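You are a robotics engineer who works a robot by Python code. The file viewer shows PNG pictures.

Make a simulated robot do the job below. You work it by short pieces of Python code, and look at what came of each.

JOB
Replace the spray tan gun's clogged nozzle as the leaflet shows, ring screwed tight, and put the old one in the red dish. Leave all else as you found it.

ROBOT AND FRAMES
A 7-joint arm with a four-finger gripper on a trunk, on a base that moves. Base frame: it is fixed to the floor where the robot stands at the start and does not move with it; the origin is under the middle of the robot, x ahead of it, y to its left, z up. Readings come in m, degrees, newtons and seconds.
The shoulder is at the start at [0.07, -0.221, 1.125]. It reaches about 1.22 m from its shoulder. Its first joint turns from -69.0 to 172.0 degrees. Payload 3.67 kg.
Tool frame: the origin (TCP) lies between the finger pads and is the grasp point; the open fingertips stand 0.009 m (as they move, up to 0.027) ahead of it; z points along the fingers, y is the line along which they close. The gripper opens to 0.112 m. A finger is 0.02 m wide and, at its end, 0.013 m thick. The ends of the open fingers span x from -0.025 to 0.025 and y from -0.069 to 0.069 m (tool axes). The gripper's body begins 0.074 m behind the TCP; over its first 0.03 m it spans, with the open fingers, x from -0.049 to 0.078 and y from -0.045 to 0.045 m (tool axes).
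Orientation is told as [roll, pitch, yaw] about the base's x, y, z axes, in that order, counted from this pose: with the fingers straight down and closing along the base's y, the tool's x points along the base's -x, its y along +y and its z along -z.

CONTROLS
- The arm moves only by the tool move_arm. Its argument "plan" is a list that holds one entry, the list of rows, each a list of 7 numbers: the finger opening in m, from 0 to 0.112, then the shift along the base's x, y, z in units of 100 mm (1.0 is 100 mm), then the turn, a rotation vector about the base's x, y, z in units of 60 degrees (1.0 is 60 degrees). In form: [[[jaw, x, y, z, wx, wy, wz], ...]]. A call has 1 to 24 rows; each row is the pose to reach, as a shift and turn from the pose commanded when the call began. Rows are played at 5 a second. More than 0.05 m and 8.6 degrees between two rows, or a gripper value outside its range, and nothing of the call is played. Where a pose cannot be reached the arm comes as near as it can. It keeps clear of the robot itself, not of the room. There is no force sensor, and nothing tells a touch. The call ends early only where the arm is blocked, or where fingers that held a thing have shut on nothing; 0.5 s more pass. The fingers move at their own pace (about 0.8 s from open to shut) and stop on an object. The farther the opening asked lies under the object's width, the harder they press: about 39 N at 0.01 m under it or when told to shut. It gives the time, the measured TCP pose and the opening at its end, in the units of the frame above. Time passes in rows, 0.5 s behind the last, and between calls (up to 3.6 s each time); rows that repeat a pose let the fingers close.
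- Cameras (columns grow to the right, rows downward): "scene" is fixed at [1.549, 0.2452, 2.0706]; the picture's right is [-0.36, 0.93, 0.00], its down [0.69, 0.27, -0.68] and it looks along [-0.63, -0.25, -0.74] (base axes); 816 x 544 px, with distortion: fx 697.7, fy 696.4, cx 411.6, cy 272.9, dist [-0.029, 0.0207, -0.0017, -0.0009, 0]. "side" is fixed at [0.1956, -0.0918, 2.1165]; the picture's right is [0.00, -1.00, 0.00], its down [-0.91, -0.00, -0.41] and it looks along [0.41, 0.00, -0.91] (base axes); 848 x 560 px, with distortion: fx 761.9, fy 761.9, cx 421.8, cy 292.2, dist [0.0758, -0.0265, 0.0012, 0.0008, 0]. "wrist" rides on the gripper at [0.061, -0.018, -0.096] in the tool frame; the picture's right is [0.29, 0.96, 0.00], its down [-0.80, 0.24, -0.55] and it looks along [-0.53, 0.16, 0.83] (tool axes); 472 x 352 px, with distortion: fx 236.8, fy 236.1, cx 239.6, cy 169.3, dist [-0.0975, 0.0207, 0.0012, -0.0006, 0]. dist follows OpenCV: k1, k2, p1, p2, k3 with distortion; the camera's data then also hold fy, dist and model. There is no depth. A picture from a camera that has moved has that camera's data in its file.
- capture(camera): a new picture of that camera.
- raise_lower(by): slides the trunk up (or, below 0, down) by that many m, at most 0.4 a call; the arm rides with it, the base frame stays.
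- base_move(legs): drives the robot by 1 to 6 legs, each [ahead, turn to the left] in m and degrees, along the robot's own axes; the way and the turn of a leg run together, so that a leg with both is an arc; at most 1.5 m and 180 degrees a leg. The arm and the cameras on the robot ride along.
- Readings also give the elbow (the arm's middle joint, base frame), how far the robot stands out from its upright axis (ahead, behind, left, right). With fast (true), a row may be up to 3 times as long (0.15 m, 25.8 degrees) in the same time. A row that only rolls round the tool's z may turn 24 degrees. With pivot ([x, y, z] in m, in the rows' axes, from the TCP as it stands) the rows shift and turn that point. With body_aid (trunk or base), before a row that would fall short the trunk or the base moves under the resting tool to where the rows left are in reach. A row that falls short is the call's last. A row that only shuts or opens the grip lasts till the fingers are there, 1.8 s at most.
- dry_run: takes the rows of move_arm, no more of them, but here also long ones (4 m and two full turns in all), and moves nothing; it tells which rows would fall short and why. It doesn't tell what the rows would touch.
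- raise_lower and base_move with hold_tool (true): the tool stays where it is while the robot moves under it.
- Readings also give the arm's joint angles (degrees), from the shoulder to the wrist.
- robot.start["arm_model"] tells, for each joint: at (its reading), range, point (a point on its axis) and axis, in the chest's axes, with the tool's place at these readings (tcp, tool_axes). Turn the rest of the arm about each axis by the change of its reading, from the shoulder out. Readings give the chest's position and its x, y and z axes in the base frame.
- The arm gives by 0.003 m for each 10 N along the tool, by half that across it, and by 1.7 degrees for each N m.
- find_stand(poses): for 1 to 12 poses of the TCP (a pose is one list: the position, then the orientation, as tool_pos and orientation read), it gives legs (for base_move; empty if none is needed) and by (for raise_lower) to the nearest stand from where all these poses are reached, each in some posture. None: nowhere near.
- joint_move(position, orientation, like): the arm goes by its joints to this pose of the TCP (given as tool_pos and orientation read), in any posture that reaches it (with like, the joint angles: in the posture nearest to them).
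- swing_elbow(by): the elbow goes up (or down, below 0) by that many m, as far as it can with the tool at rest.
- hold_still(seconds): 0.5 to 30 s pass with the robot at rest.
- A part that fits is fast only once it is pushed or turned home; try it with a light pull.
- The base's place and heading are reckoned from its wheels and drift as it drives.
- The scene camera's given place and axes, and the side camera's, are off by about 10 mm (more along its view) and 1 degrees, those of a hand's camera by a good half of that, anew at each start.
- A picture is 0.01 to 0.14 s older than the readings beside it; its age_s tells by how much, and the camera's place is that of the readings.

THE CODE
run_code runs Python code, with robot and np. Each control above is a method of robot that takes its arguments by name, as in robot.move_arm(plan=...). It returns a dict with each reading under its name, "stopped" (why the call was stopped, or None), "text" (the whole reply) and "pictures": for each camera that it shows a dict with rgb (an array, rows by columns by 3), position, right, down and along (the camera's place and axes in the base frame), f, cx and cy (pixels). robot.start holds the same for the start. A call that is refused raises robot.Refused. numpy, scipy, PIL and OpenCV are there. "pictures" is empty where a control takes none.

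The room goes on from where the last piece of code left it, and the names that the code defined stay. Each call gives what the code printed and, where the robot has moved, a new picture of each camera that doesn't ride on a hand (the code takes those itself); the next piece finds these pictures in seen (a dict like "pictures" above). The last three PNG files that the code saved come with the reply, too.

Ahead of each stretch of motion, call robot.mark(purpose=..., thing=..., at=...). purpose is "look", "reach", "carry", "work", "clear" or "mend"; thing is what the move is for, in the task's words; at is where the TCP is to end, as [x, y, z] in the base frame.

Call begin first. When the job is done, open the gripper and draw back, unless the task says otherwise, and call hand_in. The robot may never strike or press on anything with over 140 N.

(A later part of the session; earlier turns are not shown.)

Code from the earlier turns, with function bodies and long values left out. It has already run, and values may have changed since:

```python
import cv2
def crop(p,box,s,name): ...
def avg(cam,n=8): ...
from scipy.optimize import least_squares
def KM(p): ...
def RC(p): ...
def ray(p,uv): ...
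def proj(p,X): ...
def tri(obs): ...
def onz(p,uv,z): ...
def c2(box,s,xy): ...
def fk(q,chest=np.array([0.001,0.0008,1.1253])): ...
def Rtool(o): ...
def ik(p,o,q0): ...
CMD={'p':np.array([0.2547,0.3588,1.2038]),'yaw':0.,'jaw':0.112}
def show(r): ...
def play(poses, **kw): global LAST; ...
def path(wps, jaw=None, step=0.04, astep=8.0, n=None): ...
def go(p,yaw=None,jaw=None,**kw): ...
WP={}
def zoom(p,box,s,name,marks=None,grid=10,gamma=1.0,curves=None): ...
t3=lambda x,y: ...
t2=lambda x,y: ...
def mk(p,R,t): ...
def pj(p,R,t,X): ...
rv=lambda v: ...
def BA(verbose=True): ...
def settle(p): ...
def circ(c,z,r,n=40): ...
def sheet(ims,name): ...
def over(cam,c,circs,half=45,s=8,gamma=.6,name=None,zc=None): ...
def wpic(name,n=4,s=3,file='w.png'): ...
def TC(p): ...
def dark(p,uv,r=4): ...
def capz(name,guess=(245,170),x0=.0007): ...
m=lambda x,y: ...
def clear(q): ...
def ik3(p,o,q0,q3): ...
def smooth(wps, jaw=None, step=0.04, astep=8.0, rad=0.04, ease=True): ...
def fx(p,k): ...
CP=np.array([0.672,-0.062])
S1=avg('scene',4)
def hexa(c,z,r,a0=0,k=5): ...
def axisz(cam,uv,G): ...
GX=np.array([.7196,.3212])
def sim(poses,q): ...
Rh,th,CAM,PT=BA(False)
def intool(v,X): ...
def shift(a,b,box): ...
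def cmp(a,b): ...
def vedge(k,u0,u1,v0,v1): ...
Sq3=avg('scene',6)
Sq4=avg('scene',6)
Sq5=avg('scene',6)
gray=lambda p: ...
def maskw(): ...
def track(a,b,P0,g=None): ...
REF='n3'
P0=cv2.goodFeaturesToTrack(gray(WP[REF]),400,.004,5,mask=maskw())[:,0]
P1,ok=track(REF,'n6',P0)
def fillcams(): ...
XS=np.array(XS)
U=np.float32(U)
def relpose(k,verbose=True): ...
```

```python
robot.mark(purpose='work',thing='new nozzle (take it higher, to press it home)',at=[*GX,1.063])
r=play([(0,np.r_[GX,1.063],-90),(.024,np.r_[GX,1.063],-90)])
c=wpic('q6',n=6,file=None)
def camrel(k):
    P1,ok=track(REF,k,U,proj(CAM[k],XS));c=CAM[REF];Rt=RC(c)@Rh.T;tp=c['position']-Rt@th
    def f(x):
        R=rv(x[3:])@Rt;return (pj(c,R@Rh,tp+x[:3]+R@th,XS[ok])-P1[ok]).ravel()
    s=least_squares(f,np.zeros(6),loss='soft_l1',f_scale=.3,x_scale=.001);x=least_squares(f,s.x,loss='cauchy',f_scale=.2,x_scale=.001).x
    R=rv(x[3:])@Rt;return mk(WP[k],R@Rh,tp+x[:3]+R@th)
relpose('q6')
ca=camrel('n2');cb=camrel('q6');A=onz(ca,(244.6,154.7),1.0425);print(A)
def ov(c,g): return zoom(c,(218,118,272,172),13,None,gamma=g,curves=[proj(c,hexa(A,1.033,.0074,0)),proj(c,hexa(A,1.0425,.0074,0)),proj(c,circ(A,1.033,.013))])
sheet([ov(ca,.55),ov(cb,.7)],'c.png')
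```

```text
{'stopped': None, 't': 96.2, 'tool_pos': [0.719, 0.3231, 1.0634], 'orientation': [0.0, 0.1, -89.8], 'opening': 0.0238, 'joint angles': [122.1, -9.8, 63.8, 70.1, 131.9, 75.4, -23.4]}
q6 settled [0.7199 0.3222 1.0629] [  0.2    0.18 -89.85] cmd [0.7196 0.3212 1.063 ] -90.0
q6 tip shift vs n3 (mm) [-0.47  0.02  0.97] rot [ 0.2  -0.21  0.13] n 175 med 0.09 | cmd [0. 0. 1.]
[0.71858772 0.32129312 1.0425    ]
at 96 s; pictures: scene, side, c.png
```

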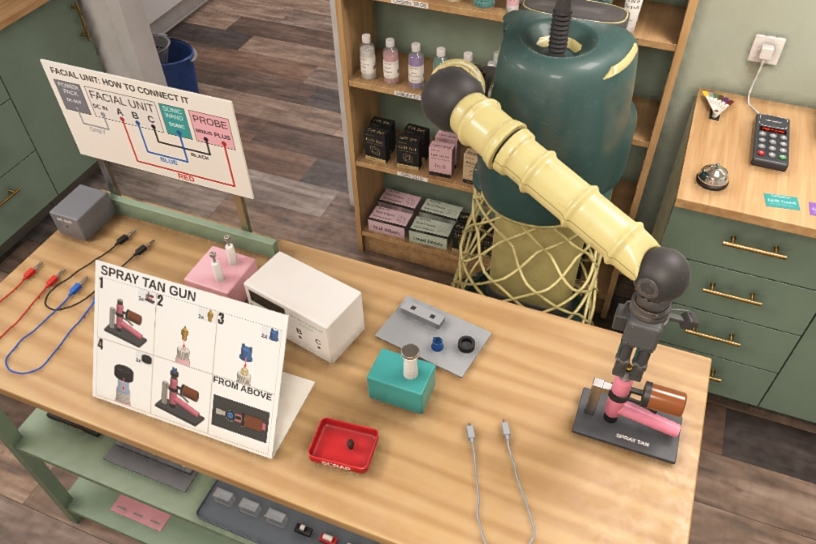

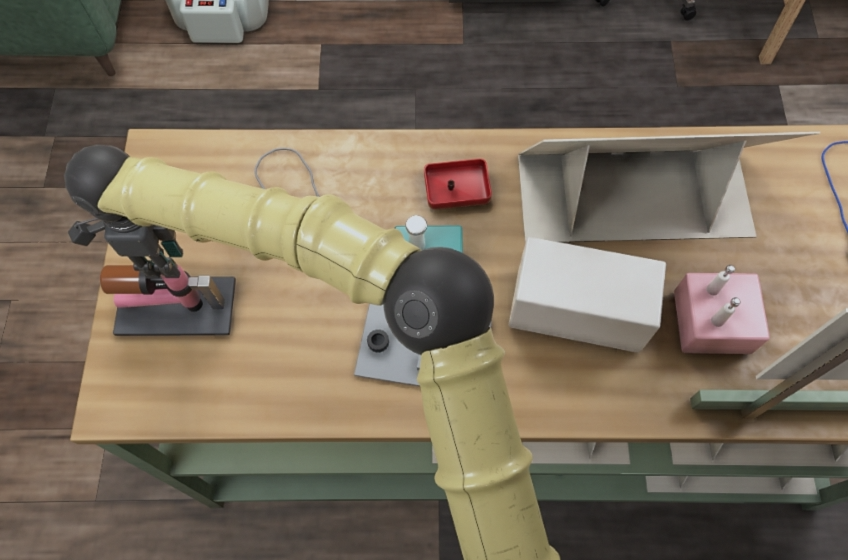

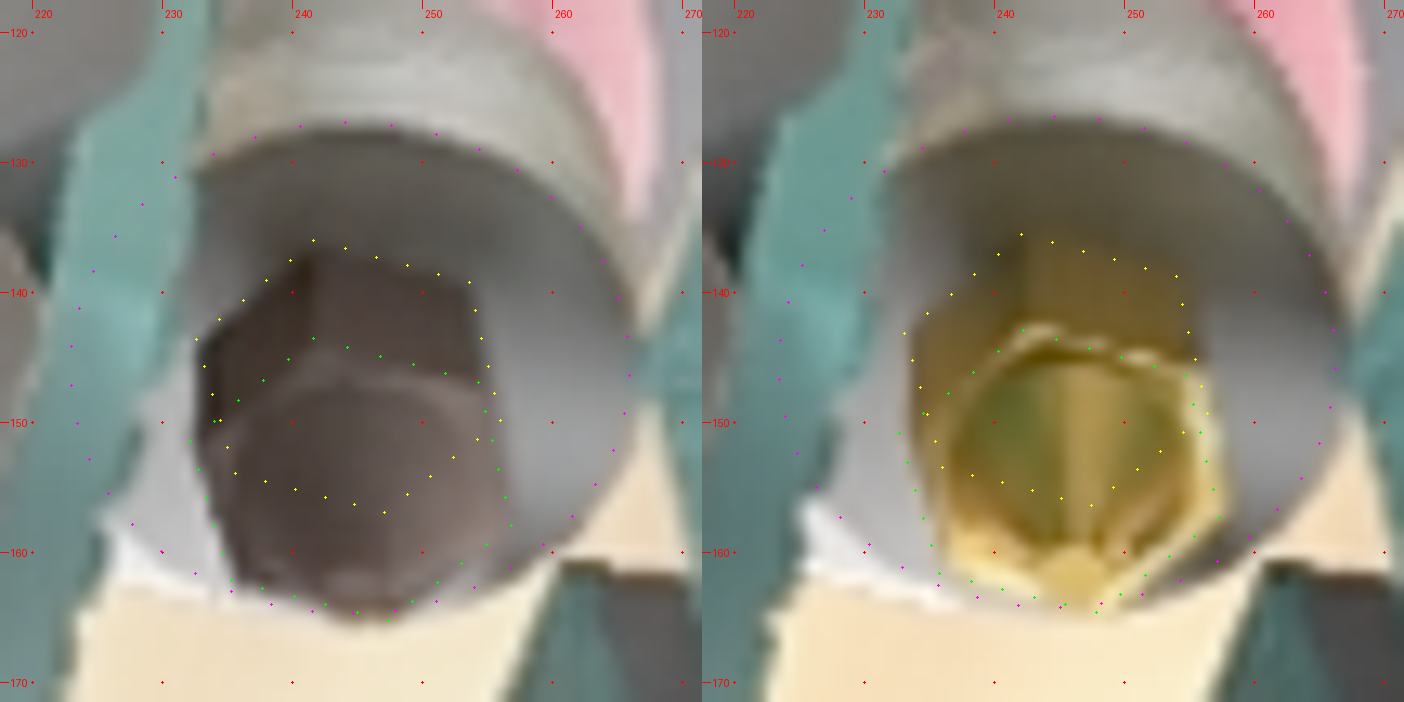

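```python
robot.mark(purpose='work',thing='new nozzle (lift clear and press home again)',at=[*GX,1.063])
r=play([(0,np.r_[GX,z],-90) for z in [1.063,1.067,1.072,1.077,1.0745,1.072,1.0695,1.067]])
c=wpic('q7',file=None);t=relpose('q7')
if t[2]<.0065:
    r=go([*GX,1.0555],n=5);c=wpic('q8',file=None);relpose('q8')
```

```text
{'stopped': None, 't': 98.5, 'tool_pos': [0.7211, 0.3223, 1.0674], 'orientation': [0.0, 0.1, -89.8], 'opening': 0.007, 'joint angles': [122.2, -9.8, 64.1, 69.9, 131.8, 75.9, -23.4]}
q7 settled [0.7196 0.3224 1.0663] [ 9.00e-02  8.00e-02 -8.99e+01] cmd [0.7196 0.3212 1.067 ] -90.0
q7 tip shift vs n3 (mm) [-0.08  0.26  4.51] rot [ 0.18 -0.2   0.13] n 175 med 0.08 | cmd [0. 0. 5.]
{'stopped': None, 't': 99.7, 'tool_pos': [0.7196, 0.3217, 1.0632], 'orientation': [0.2, 0.3, -89.9], 'opening': 0.007, 'joint angles': [122.3, -10.0, 63.4, 70.0, 132.4, 75.1, -23.7]}
q8 settled [0.7201 0.3217 1.0629] [  0.2    0.27 -89.91] cmd [0.7196 0.3212 1.0555] -90.0
q8 tip shift vs n3 (mm) [-0.2  -0.22  0.46] rot [ 0.33 -0.21  0.09] n 175 med 0.09 | cmd [ 0.   0.  -6.5]
at 100 s; pictures: scene, side
```

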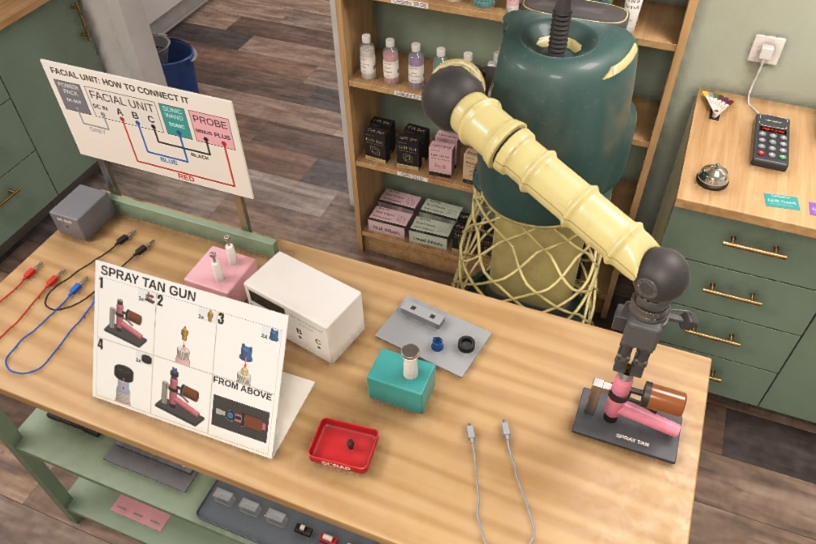

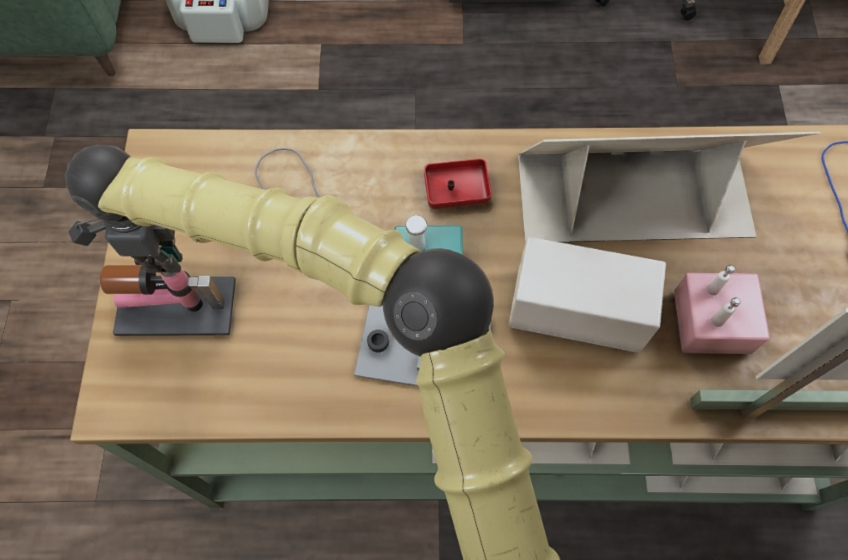

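```python
robot.mark(purpose='work',thing='new nozzle (light pull to check)',at=[*GX,1.064])
r=go([*GX,1.0642],n=3);c=wpic('q9',file=None);relpose('q9')
```

```text
{'stopped': None, 't': 100.6, 'tool_pos': [0.7192, 0.3215, 1.0654], 'orientation': [0.1, 0.2, -89.9], 'opening': 0.007, 'joint angles': [122.5, -9.8, 63.6, 70.2, 132.3, 75.2, -23.6]}
q9 settled [0.7181 0.3205 1.0642] [  0.22   0.21 -89.84] cmd [0.7196 0.3212 1.0642] -90.0
q9 tip shift vs n3 (mm) [-0.23 -0.32  2.06] rot [ 0.26 -0.3   0.12] n 175 med 0.1 | cmd [0.  0.  2.2]
at 101 s; pictures: scene, side
```

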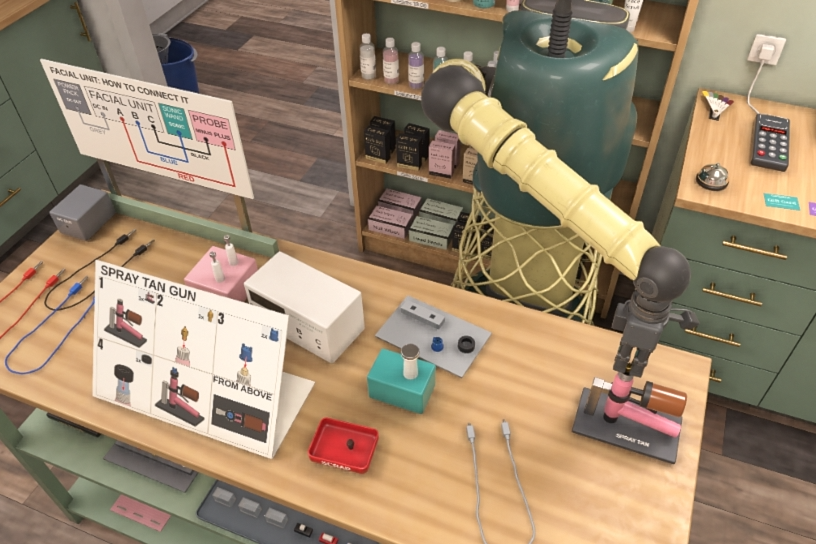

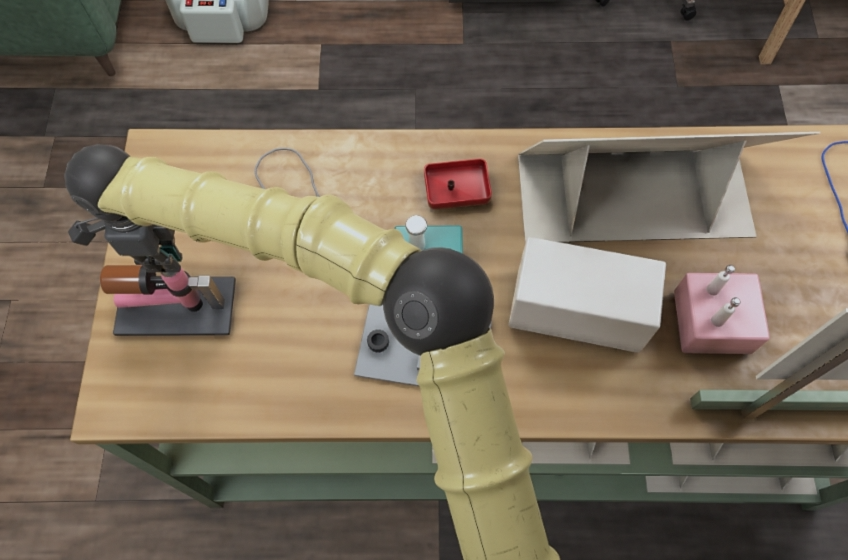

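```python
robot.mark(purpose='work',thing='new nozzle (seat)',at=[*GX,1.062])
r=go([*GX,1.061],n=2)
robot.mark(purpose='clear',thing='new nozzle',at=[*GX,1.11])
r=play([(.026,CMD['p'],-90)])
c=wpic('q10',n=6,file=None);relpose('q10');sheet([ov(ca,.55),ov(camrel('q10'),.7)],'c.png')
robot.mark(purpose='reach',thing='blue air cap on the mat',at=[*CP,0.902])
r=play(smooth([([*GX,1.115],-90),([.71,.22,1.115],-90),([*CP,.99],-90),([*CP,.935],-90)],jaw=.036,rad=.03));print(r['elbow'],clear(np.array(r['joint angles'])))
c=wpic('r1',file='a.png')
uv=dark(c,proj(c,PT['capm'])[0]);uv=dark(c,uv);print(uv,onz(c,uv,PT['capm'][2]),PT['capm'])
Sr=avg('scene',6);sheet([zoom(S1,(605,345,650,400),14,None,grid=0),zoom(Sr,(605,345,650,400),14,None,grid=0)],'b.png')
```

```text
{'stopped': None, 't': 101.2, 'tool_pos': [0.7191, 0.3217, 1.0635], 'orientation': [0.0, 0.2, -89.9], 'opening': 0.007, 'joint angles': [122.3, -9.9, 63.5, 70.1, 132.3, 75.3, -23.6]}
{'stopped': None, 't': 101.8, 'tool_pos': [0.7192, 0.3211, 1.0601], 'orientation': [0.0, 0.2, -89.9], 'opening': 0.0261, 'joint angles': [122.2, -9.9, 63.5, 70.2, 132.2, 75.1, -23.6]}
q10 settled [0.7195 0.3223 1.0603] [ 9.000e-02  8.000e-02 -8.983e+01] cmd [0.7196 0.3212 1.061 ] -90.0
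q10 tip shift vs n3 (mm) [-0.03 -0.39 -1.52] rot [ 0.23 -0.16  0.13] n 175 med 0.09 | cmd [ 0.  0. -1.]
{'stopped': None, 't': 105.4, 'tool_pos': [0.6702, -0.0633, 0.933], 'orientation': [-0.1, 0.2, -89.7], 'opening': 0.036, 'joint angles': [126.0, 27.1, 48.3, 111.8, 114.9, 59.4, -24.3]}
[0.4671, -0.4304, 1.3856] 0.17112390966741245
r1 settled [ 0.6703 -0.0622  0.9328] [-6.000e-02  2.500e-01 -8.977e+01] cmd [ 0.672 -0.062  0.935] -90.0
(np.float64(246.78363458285105), np.float64(136.01958863858962)) [ 0.67194478 -0.06161365  0.88859485] [ 0.67123175 -0.06249329  0.88859485]
at 105 s; pictures: scene, side, c.png, a.png, b.png
```

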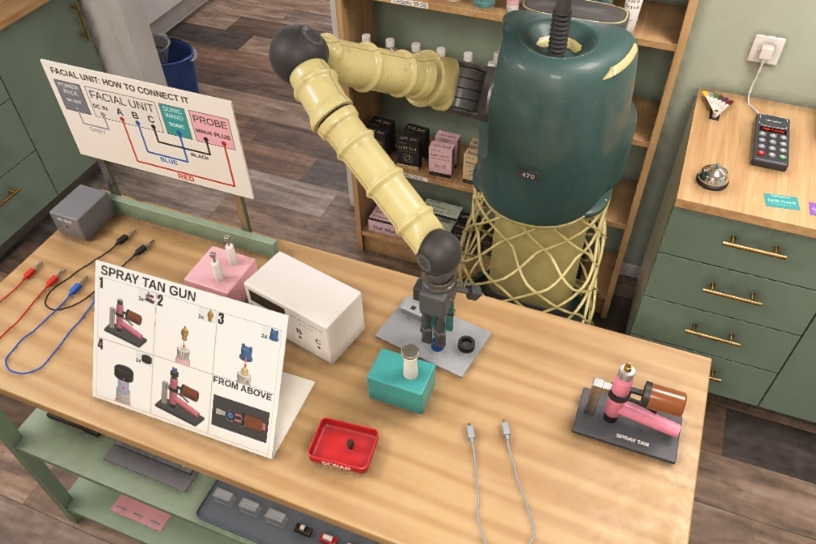

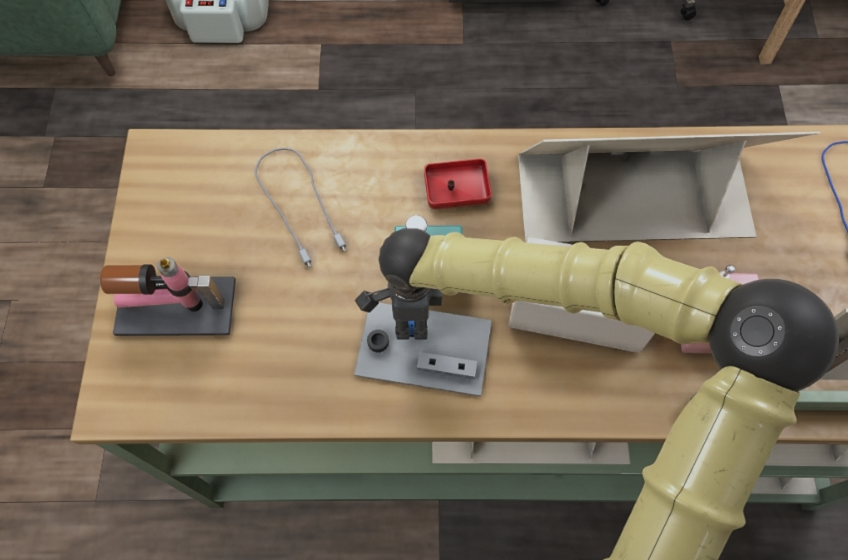

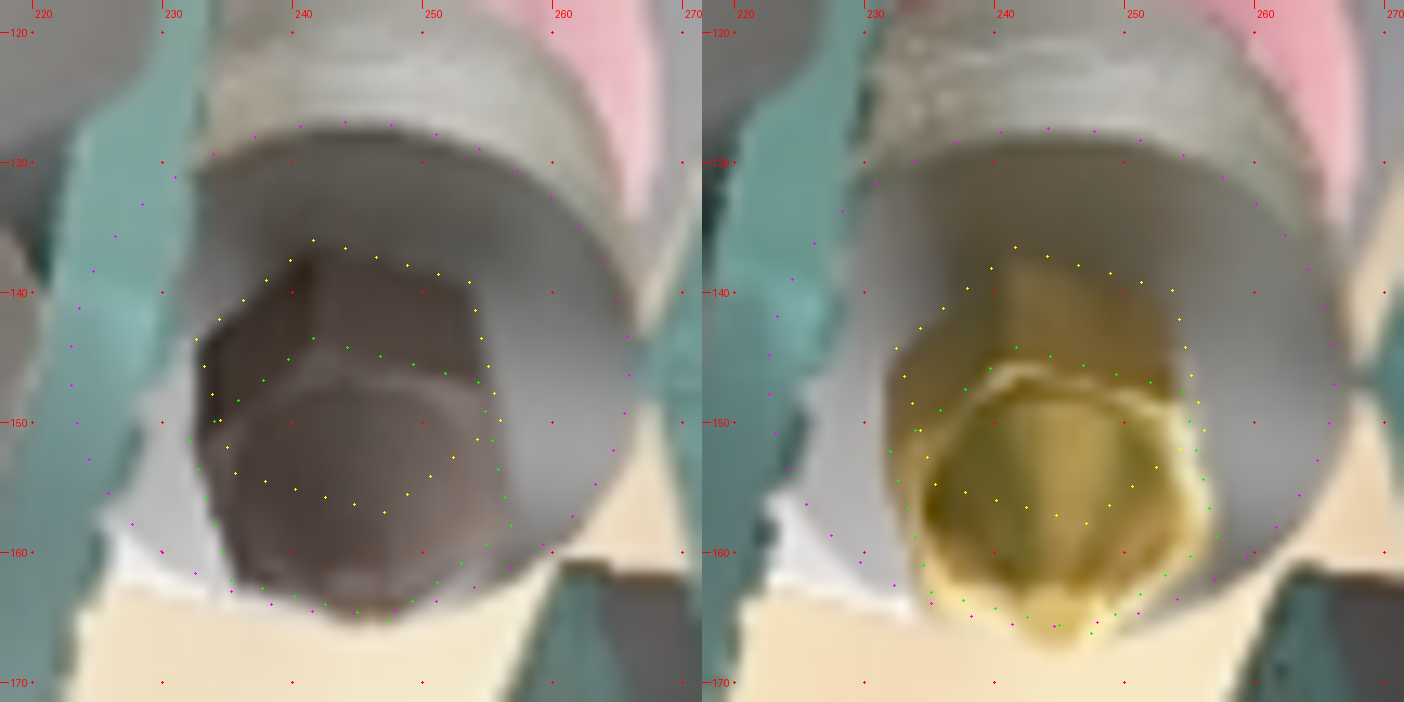

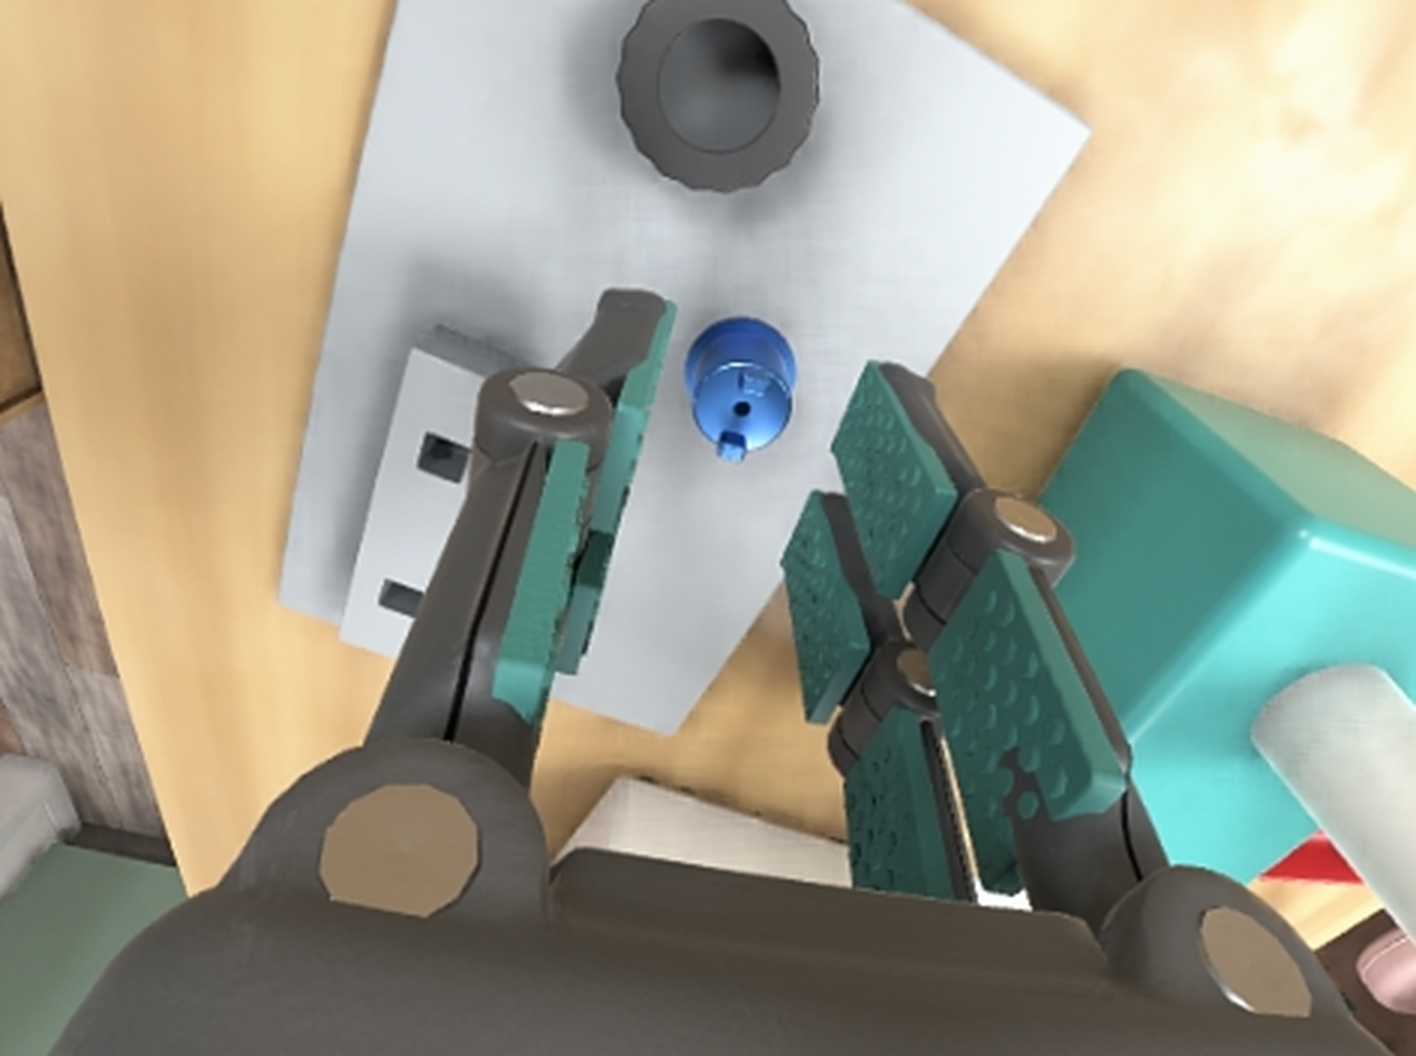

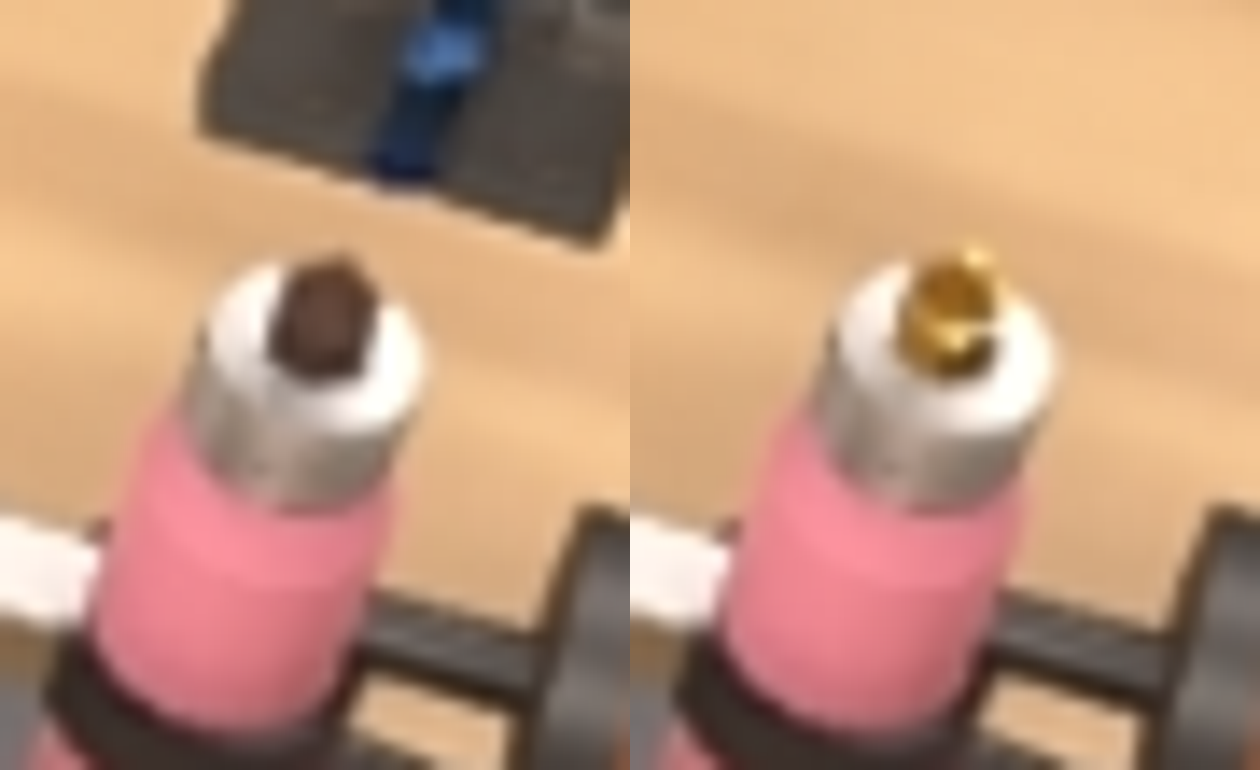

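```python
r=play(smooth([([.6728,-.0618,.9035],-90)],jaw=.032,step=.015))
c=wpic('r2',file='a.png');uv=dark(c,dark(c,(244.5,161.5)));print(uv,onz(TC(c),uv,.0145)*1000,onz(TC(c),(243.6,161.9),.0145)*1000)
for k,b in dict(hole=(112,160,146,195),ring=(185,20,285,85),matc=(365,35,395,70),box=(375,135,410,160)).items():print(k,shift(WP['m2'],c,b),shift(WP['m2'],WP['m1'],b))
```

```text
{'stopped': None, 't': 106.6, 'tool_pos': [0.6727, -0.0631, 0.9026], 'orientation': [-0.1, 0.2, -89.7], 'opening': 0.0321, 'joint angles': [123.9, 26.4, 47.2, 111.6, 112.9, 57.3, -23.4]}
r2 settled [ 0.6728 -0.0624  0.9027] [ -0.11   0.25 -89.81] cmd [ 0.6728 -0.0618  0.9035] -90.0
(np.float64(243.63315589353613), np.float64(159.0028897338403)) [ 0.162131   -0.76041473 14.5       ] [-1.6429537  -0.22545411 14.5       ]
hole [-0.59 -2.53  1.  ] [ 3.57 -3.97  1.  ]
ring [-0.06 -3.68  0.99] [ 0.96 -1.41  0.99]
matc [ 0.18 -2.47  1.  ] [-3.18 -0.84  0.99]
box [ 0.04 -1.56  1.  ] [-2.54 -2.41  1.  ]
at 107 s; pictures: scene, side, a.png
```

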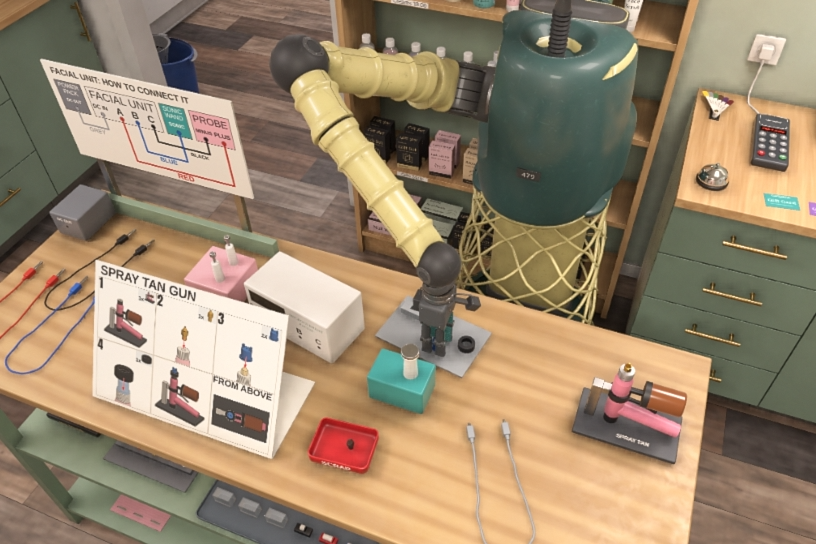

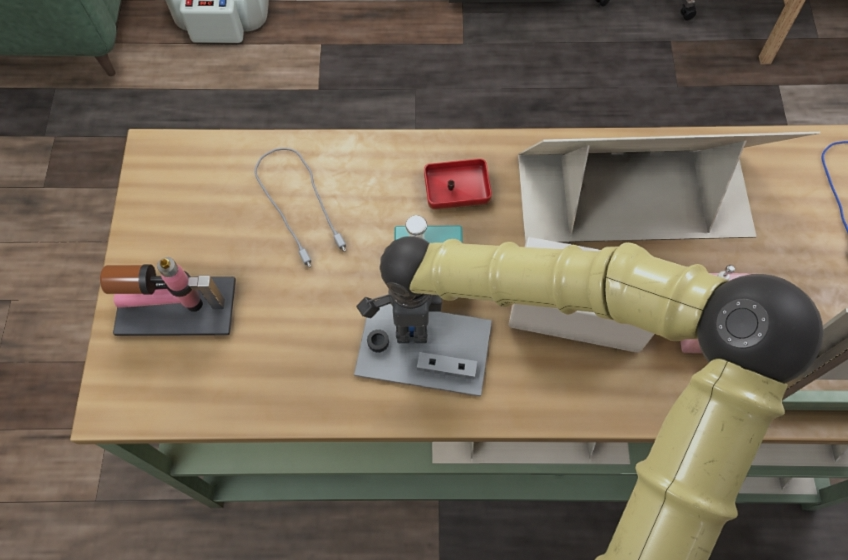

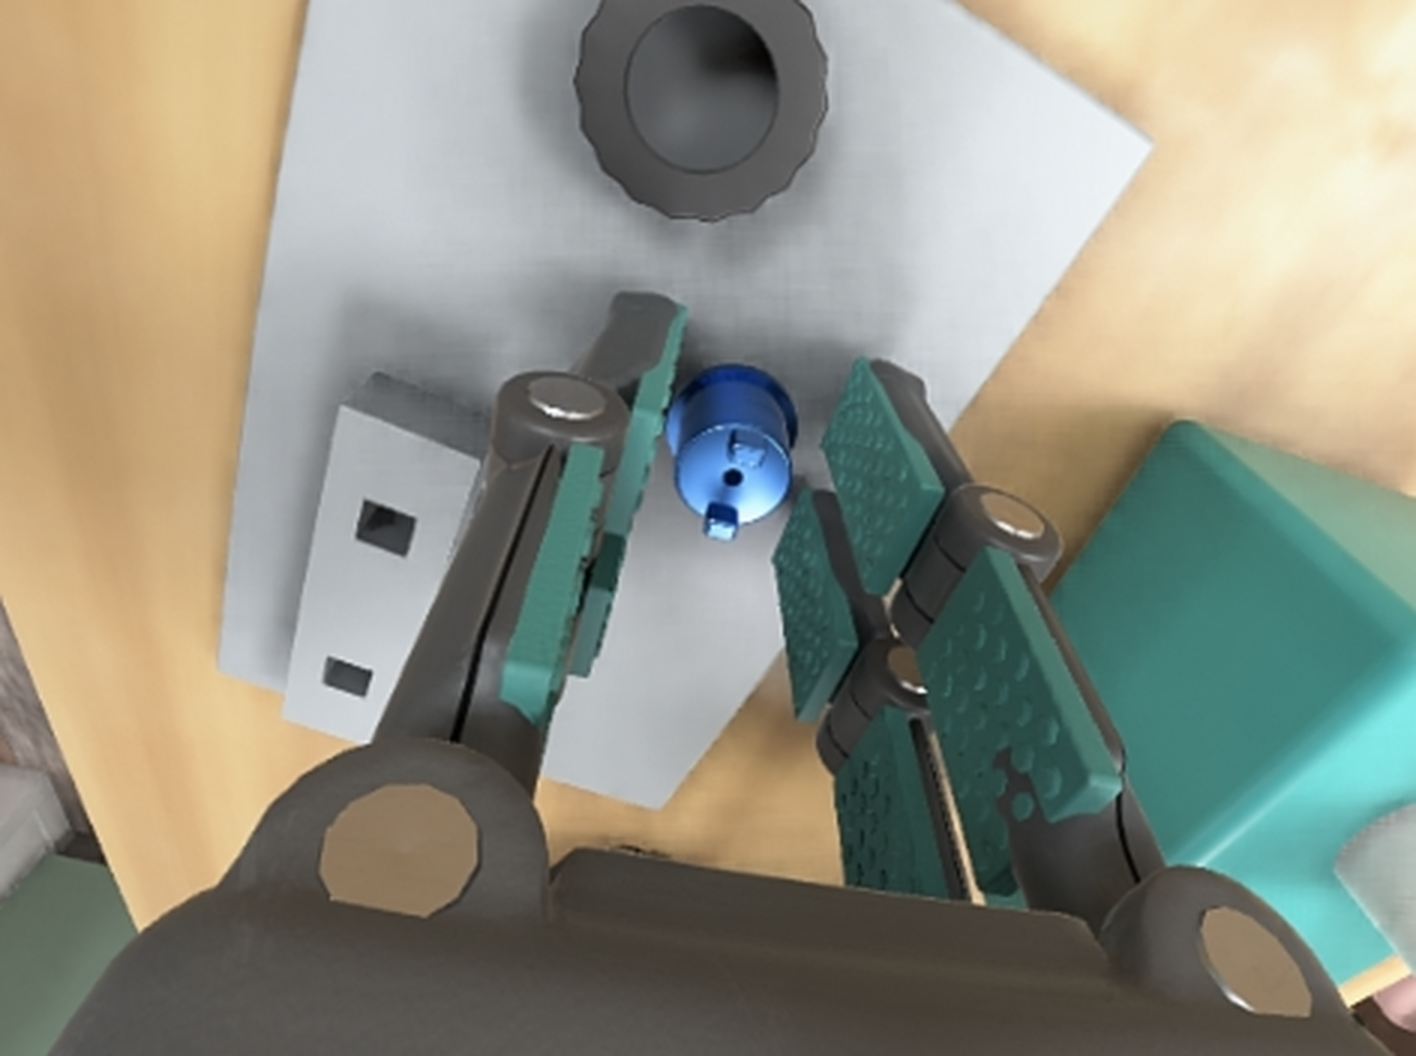

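```python
r=play([(.012,CMD['p'],-90)])
c=wpic('r3',file=None);uv=dark(c,dark(c,(244,159.5)));print(uv,onz(TC(c),uv,.0145)*1000)
for k,b in dict(hole=(112,160,146,195),ring=(185,20,285,85),matc=(365,35,395,70),box=(375,135,410,160)).items():print(k,shift(WP['r2'],c,b))
robot.mark(purpose='carry',thing='blue air cap onto the gun',at=[*GX,1.069])
r=play(smooth([([*CP,.98],-90),([.70,.22,1.12],-90),([*GX,1.118],-90),([*GX,1.094],-90)]));print(r['elbow'])
c=wpic('r4',file='a.png');uv=dark(c,dark(c,uv));Ct=onz(TC(c),uv,.0145);print(uv,Ct*1000)
t=relpose('r4');relpose('l3')
```

```text
{'stopped': None, 't': 107.2, 'tool_pos': [0.6727, -0.0633, 0.9027], 'orientation': [-0.1, 0.2, -89.7], 'opening': 0.0197, 'joint angles': [123.9, 26.4, 47.3, 111.5, 112.9, 57.3, -23.5]}
r3 settled [ 0.6728 -0.0627  0.9028] [ -0.11   0.27 -89.8 ] cmd [ 0.6728 -0.0618  0.9035] -90.0
(np.float64(244.61712818832268), np.float64(159.76241192855971)) [-0.15174189 -0.09831869 14.5       ]
hole [-0.06 -0.35  1.  ]
ring [ 0.43 -0.04  0.99]
matc [ 0.04 -0.33  1.  ]
box [-0.07 -0.27  1.  ]
{'stopped': None, 't': 110.7, 'tool_pos': [0.721, 0.3226, 1.0963], 'orientation': [0.0, 0.2, -89.9], 'opening': 0.0197, 'joint angles': [123.6, -9.7, 64.9, 68.4, 133.1, 78.0, -24.4]}
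[0.5021, -0.0969, 1.3932]
r4 settled [0.7196 0.3211 1.0959] [ -0.14   0.1  -89.79] cmd [0.7196 0.3212 1.094 ] -90.0
(np.float64(244.2891016871865), np.float64(159.54366165070678)) [-0.06825205 -0.31277805 14.5       ]
r4 tip shift vs n3 (mm) [ 0.38 -0.93 31.62] rot [ 0.24 -0.1   0.07] n 168 med 0.13 | cmd [ 0.  0. 32.]
l3 tip shift vs n3 (mm) [-0.57  0.71  6.81] rot [ 0.01  0.   -0.04] n 175 med 0.08 | cmd [0.2 0.6 7.5]
at 111 s; pictures: scene, side, a.png
```

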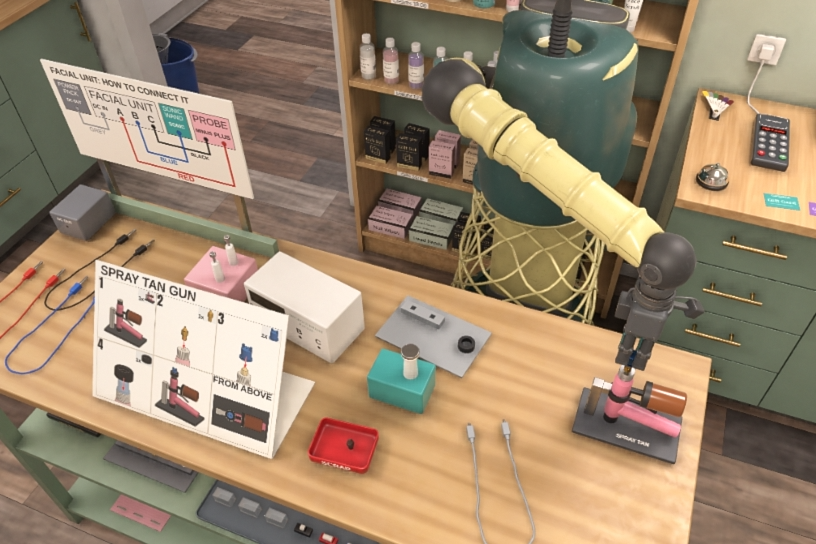

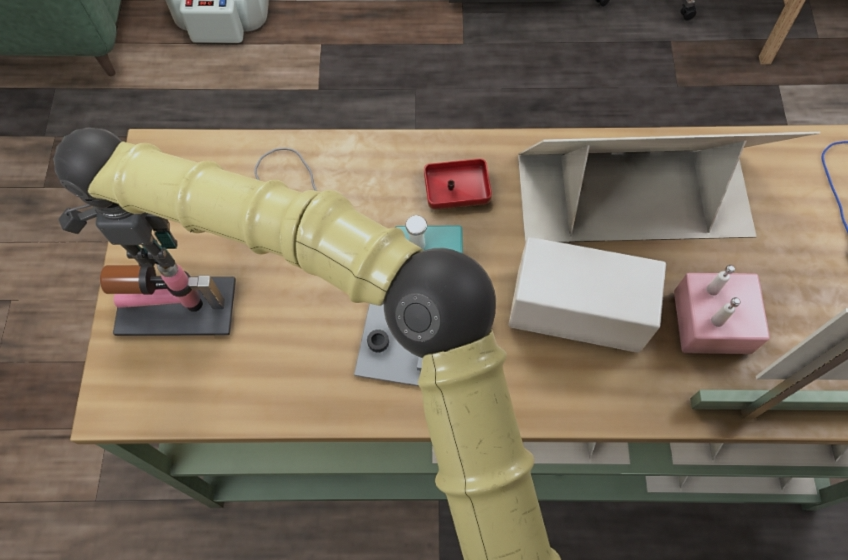

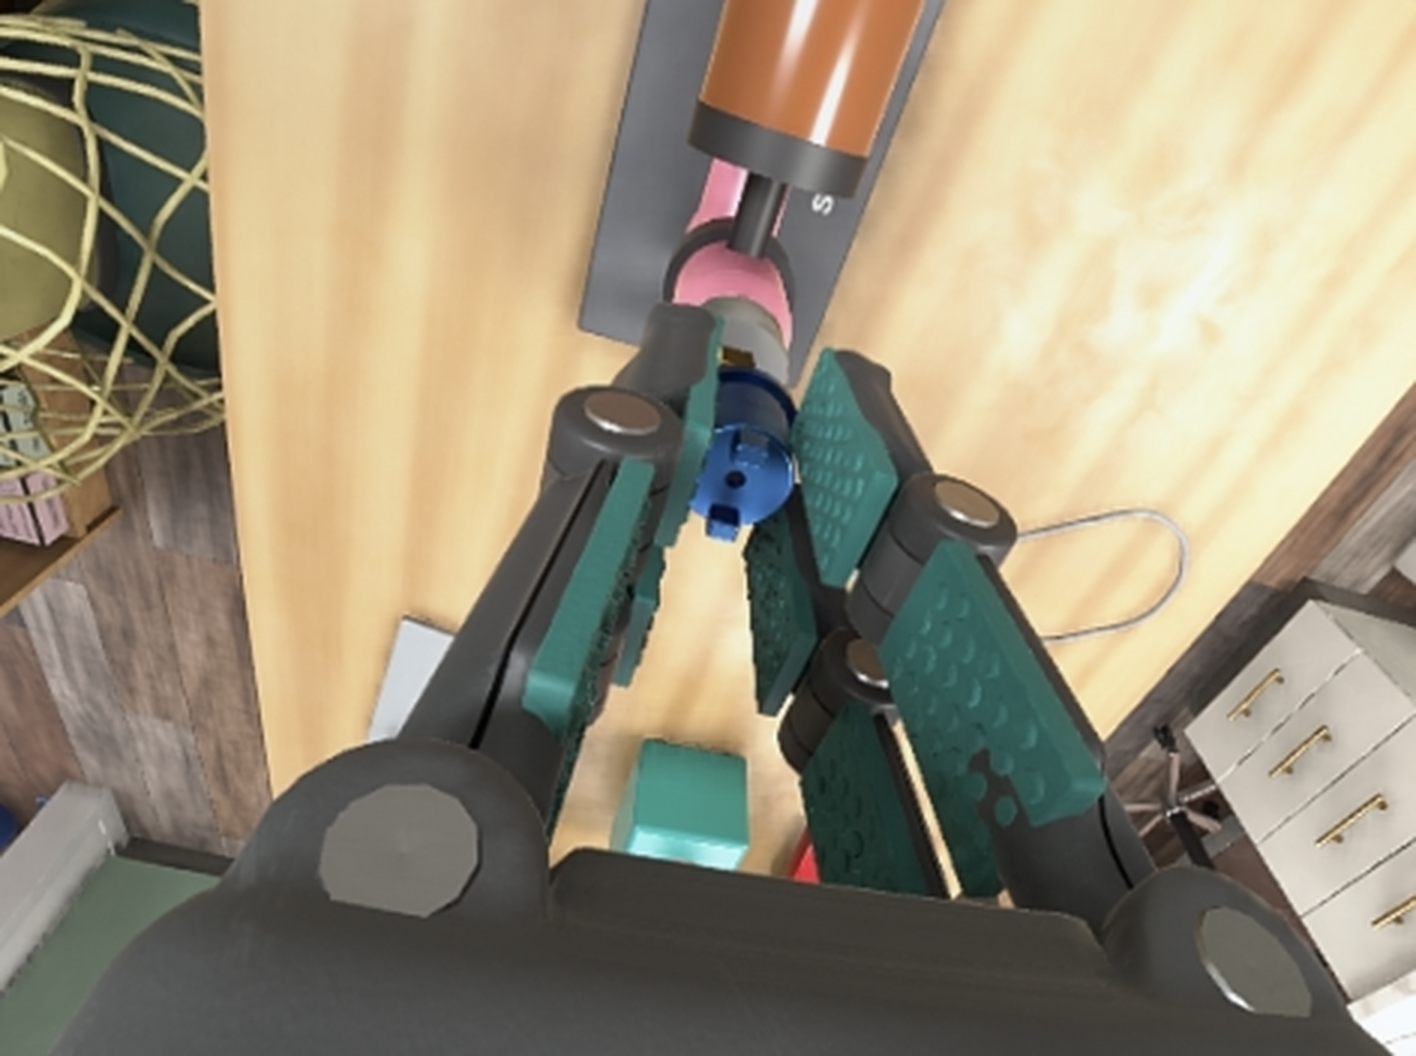

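```python
robot.mark(purpose='work',thing='blue air cap (seat over the nozzle)',at=[*GX,1.069])
r=go([GX[0],GX[1]-.0004,1.0805],n=4)
c=wpic('r5',file=None);t=relpose('r5');uv=dark(c,dark(c,uv));Ct=onz(TC(c),uv,.0145);print(uv,Ct*1000)
e=np.array([.0001,-.0009])-(t[:2]+Ct[[1,0]]);print('err',e*1000)
```

```text
{'stopped': None, 't': 111.9, 'tool_pos': [0.7191, 0.321, 1.0808], 'orientation': [0.0, 0.2, -89.9], 'opening': 0.0197, 'joint angles': [122.8, -9.7, 64.5, 69.2, 132.5, 76.9, -23.9]}
r5 settled [0.7212 0.3203 1.081 ] [-4.000e-02  1.200e-01 -8.988e+01] cmd [0.7196 0.3208 1.0805] -90.0
r5 tip shift vs n3 (mm) [ 0.14 -0.83 16.91] rot [ 0.24 -0.08  0.09] n 167 med 0.09 | cmd [ 0.  -0.4 18.5]
(np.float64(244.398347107438), np.float64(159.59297520661158)) [-0.08149855 -0.24587764 14.5       ]
err [0.20158621 0.01567851]
at 112 s; pictures: scene, side
```

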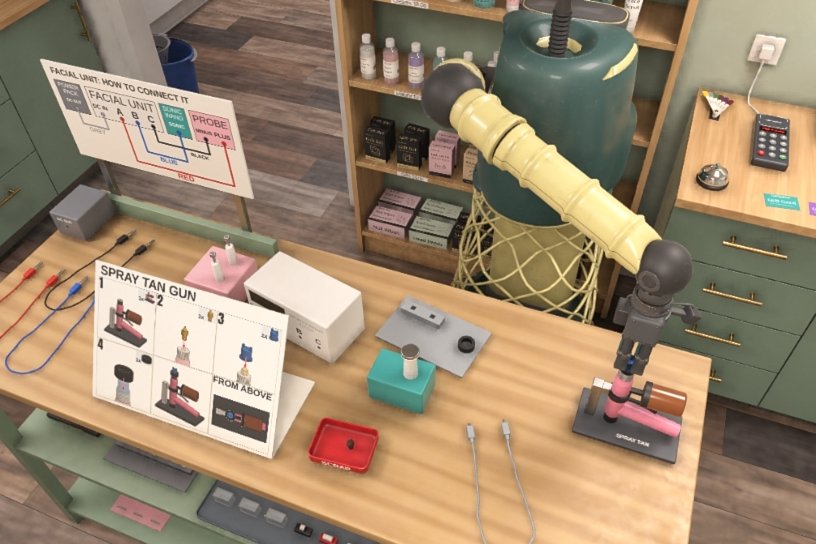

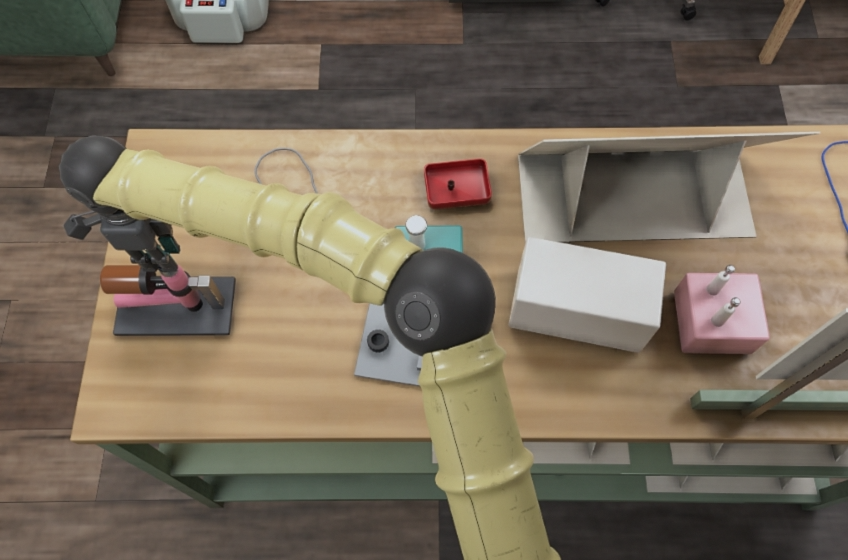

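```python
r=go([GX[0]+.0001,GX[1]-.0003,1.0665],n=6)
c=wpic('r6',file=None);t=relpose('r6');uv=dark(c,dark(c,uv));Ct=onz(TC(c),uv,.0145);print(uv,Ct*1000)
e=np.array([.0001,-.0009])-(t[:2]+Ct[[1,0]]);print('err',e*1000)
sheet([zoom(WP[k],(215,100,275,190),8,None,gamma=.6) for k in ['l2','l3','r6']],'c.png')
```

```text
{'stopped': None, 't': 113.2, 'tool_pos': [0.72, 0.3204, 1.0705], 'orientation': [0.0, 0.2, -89.9], 'opening': 0.0197, 'joint angles': [122.2, -9.7, 64.2, 69.6, 132.0, 76.2, -23.7]}
r6 settled [0.7202 0.3197 1.0697] [-3.000e-02  4.000e-02 -8.994e+01] cmd [0.7197 0.3209 1.0665] -90.0
r6 tip shift vs n3 (mm) [ 0.35 -1.73  6.76] rot [ 0.2  -0.06  0.07] n 173 med 0.09 | cmd [ 0.1 -0.3  4.5]
(np.float64(244.34223320315613), np.float64(159.68064079062725)) [-0.14454176 -0.25867612 14.5       ]
err [0.00467141 0.97081984]
at 113 s; pictures: scene, side, c.png
```

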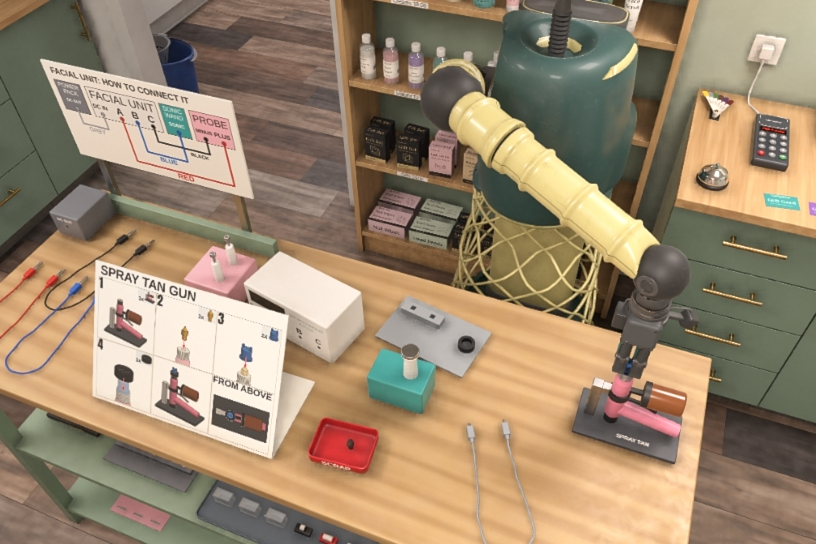

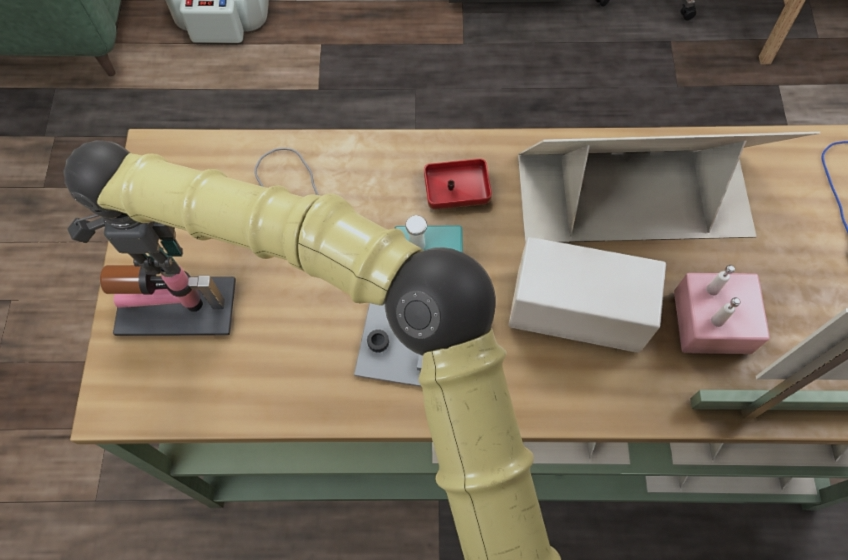

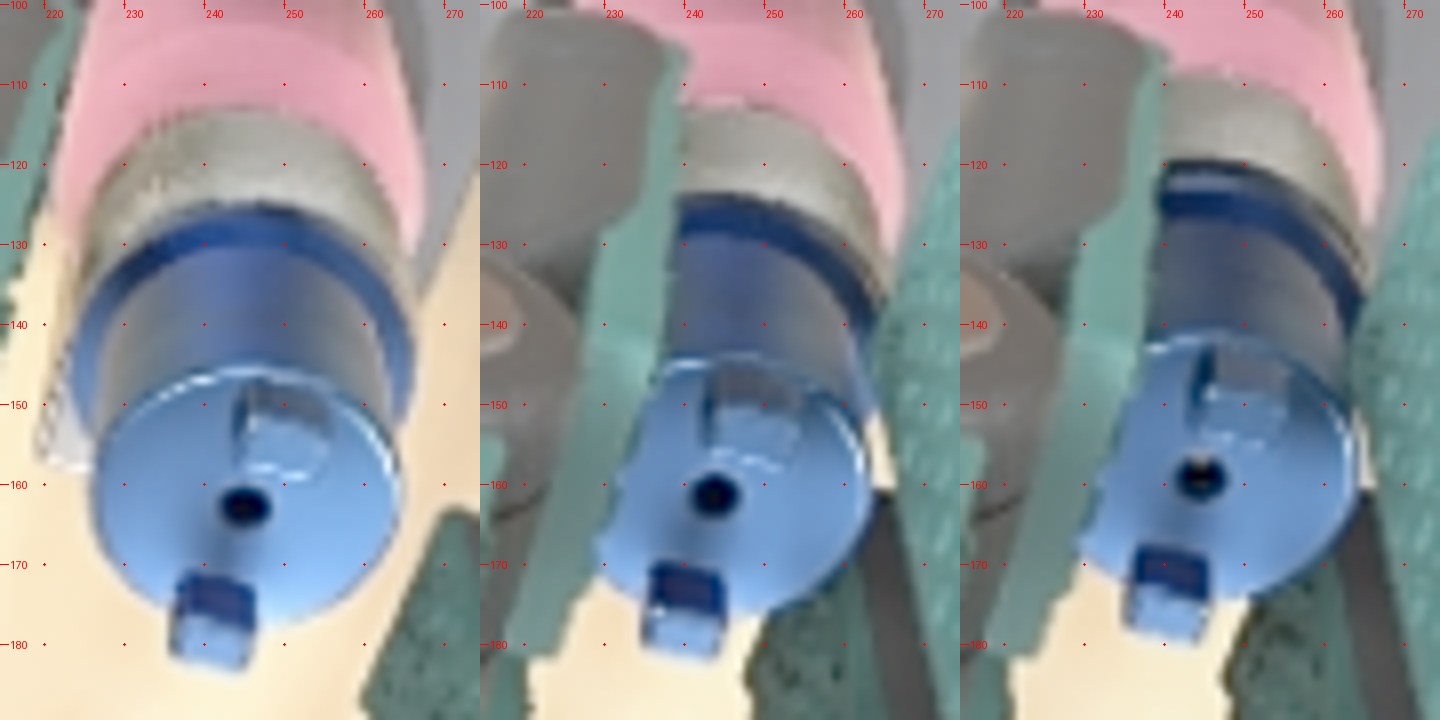

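```python
r=go([GX[0]+.0001,GX[1]+.0005,1.0688],n=2)
c=wpic('r7',file=None);t=relpose('r7');uv=dark(c,dark(c,uv));Ct=onz(TC(c),uv,.0145);print(uv,Ct*1000)
e=np.array([.0001,-.0009])-(t[:2]+Ct[[1,0]]);print('err',e*1000)
sheet([zoom(WP[k],(215,100,275,190),8,None,gamma=.6) for k in ['l2','l3','r7']],'c.png')
```

```text
{'stopped': None, 't': 114.1, 'tool_pos': [0.7193, 0.3231, 1.0695], 'orientation': [-0.1, 0.1, -89.9], 'opening': 0.0197, 'joint angles': [122.2, -9.9, 64.3, 69.5, 132.0, 76.3, -23.6]}
r7 settled [0.7193 0.3219 1.0694] [-8.000e-02  5.000e-02 -8.984e+01] cmd [0.7197 0.3217 1.0688] -90.0
r7 tip shift vs n3 (mm) [-0.16  0.19  6.79] rot [ 0.16 -0.03  0.09] n 175 med 0.08 | cmd [0.1 0.5 6.8]
(np.float64(244.3990587069606), np.float64(159.62397820163488)) [-0.10054831 -0.23958364 14.5       ]
err [ 0.49741472 -0.98655276]
at 114 s; pictures: scene, side, c.png
```

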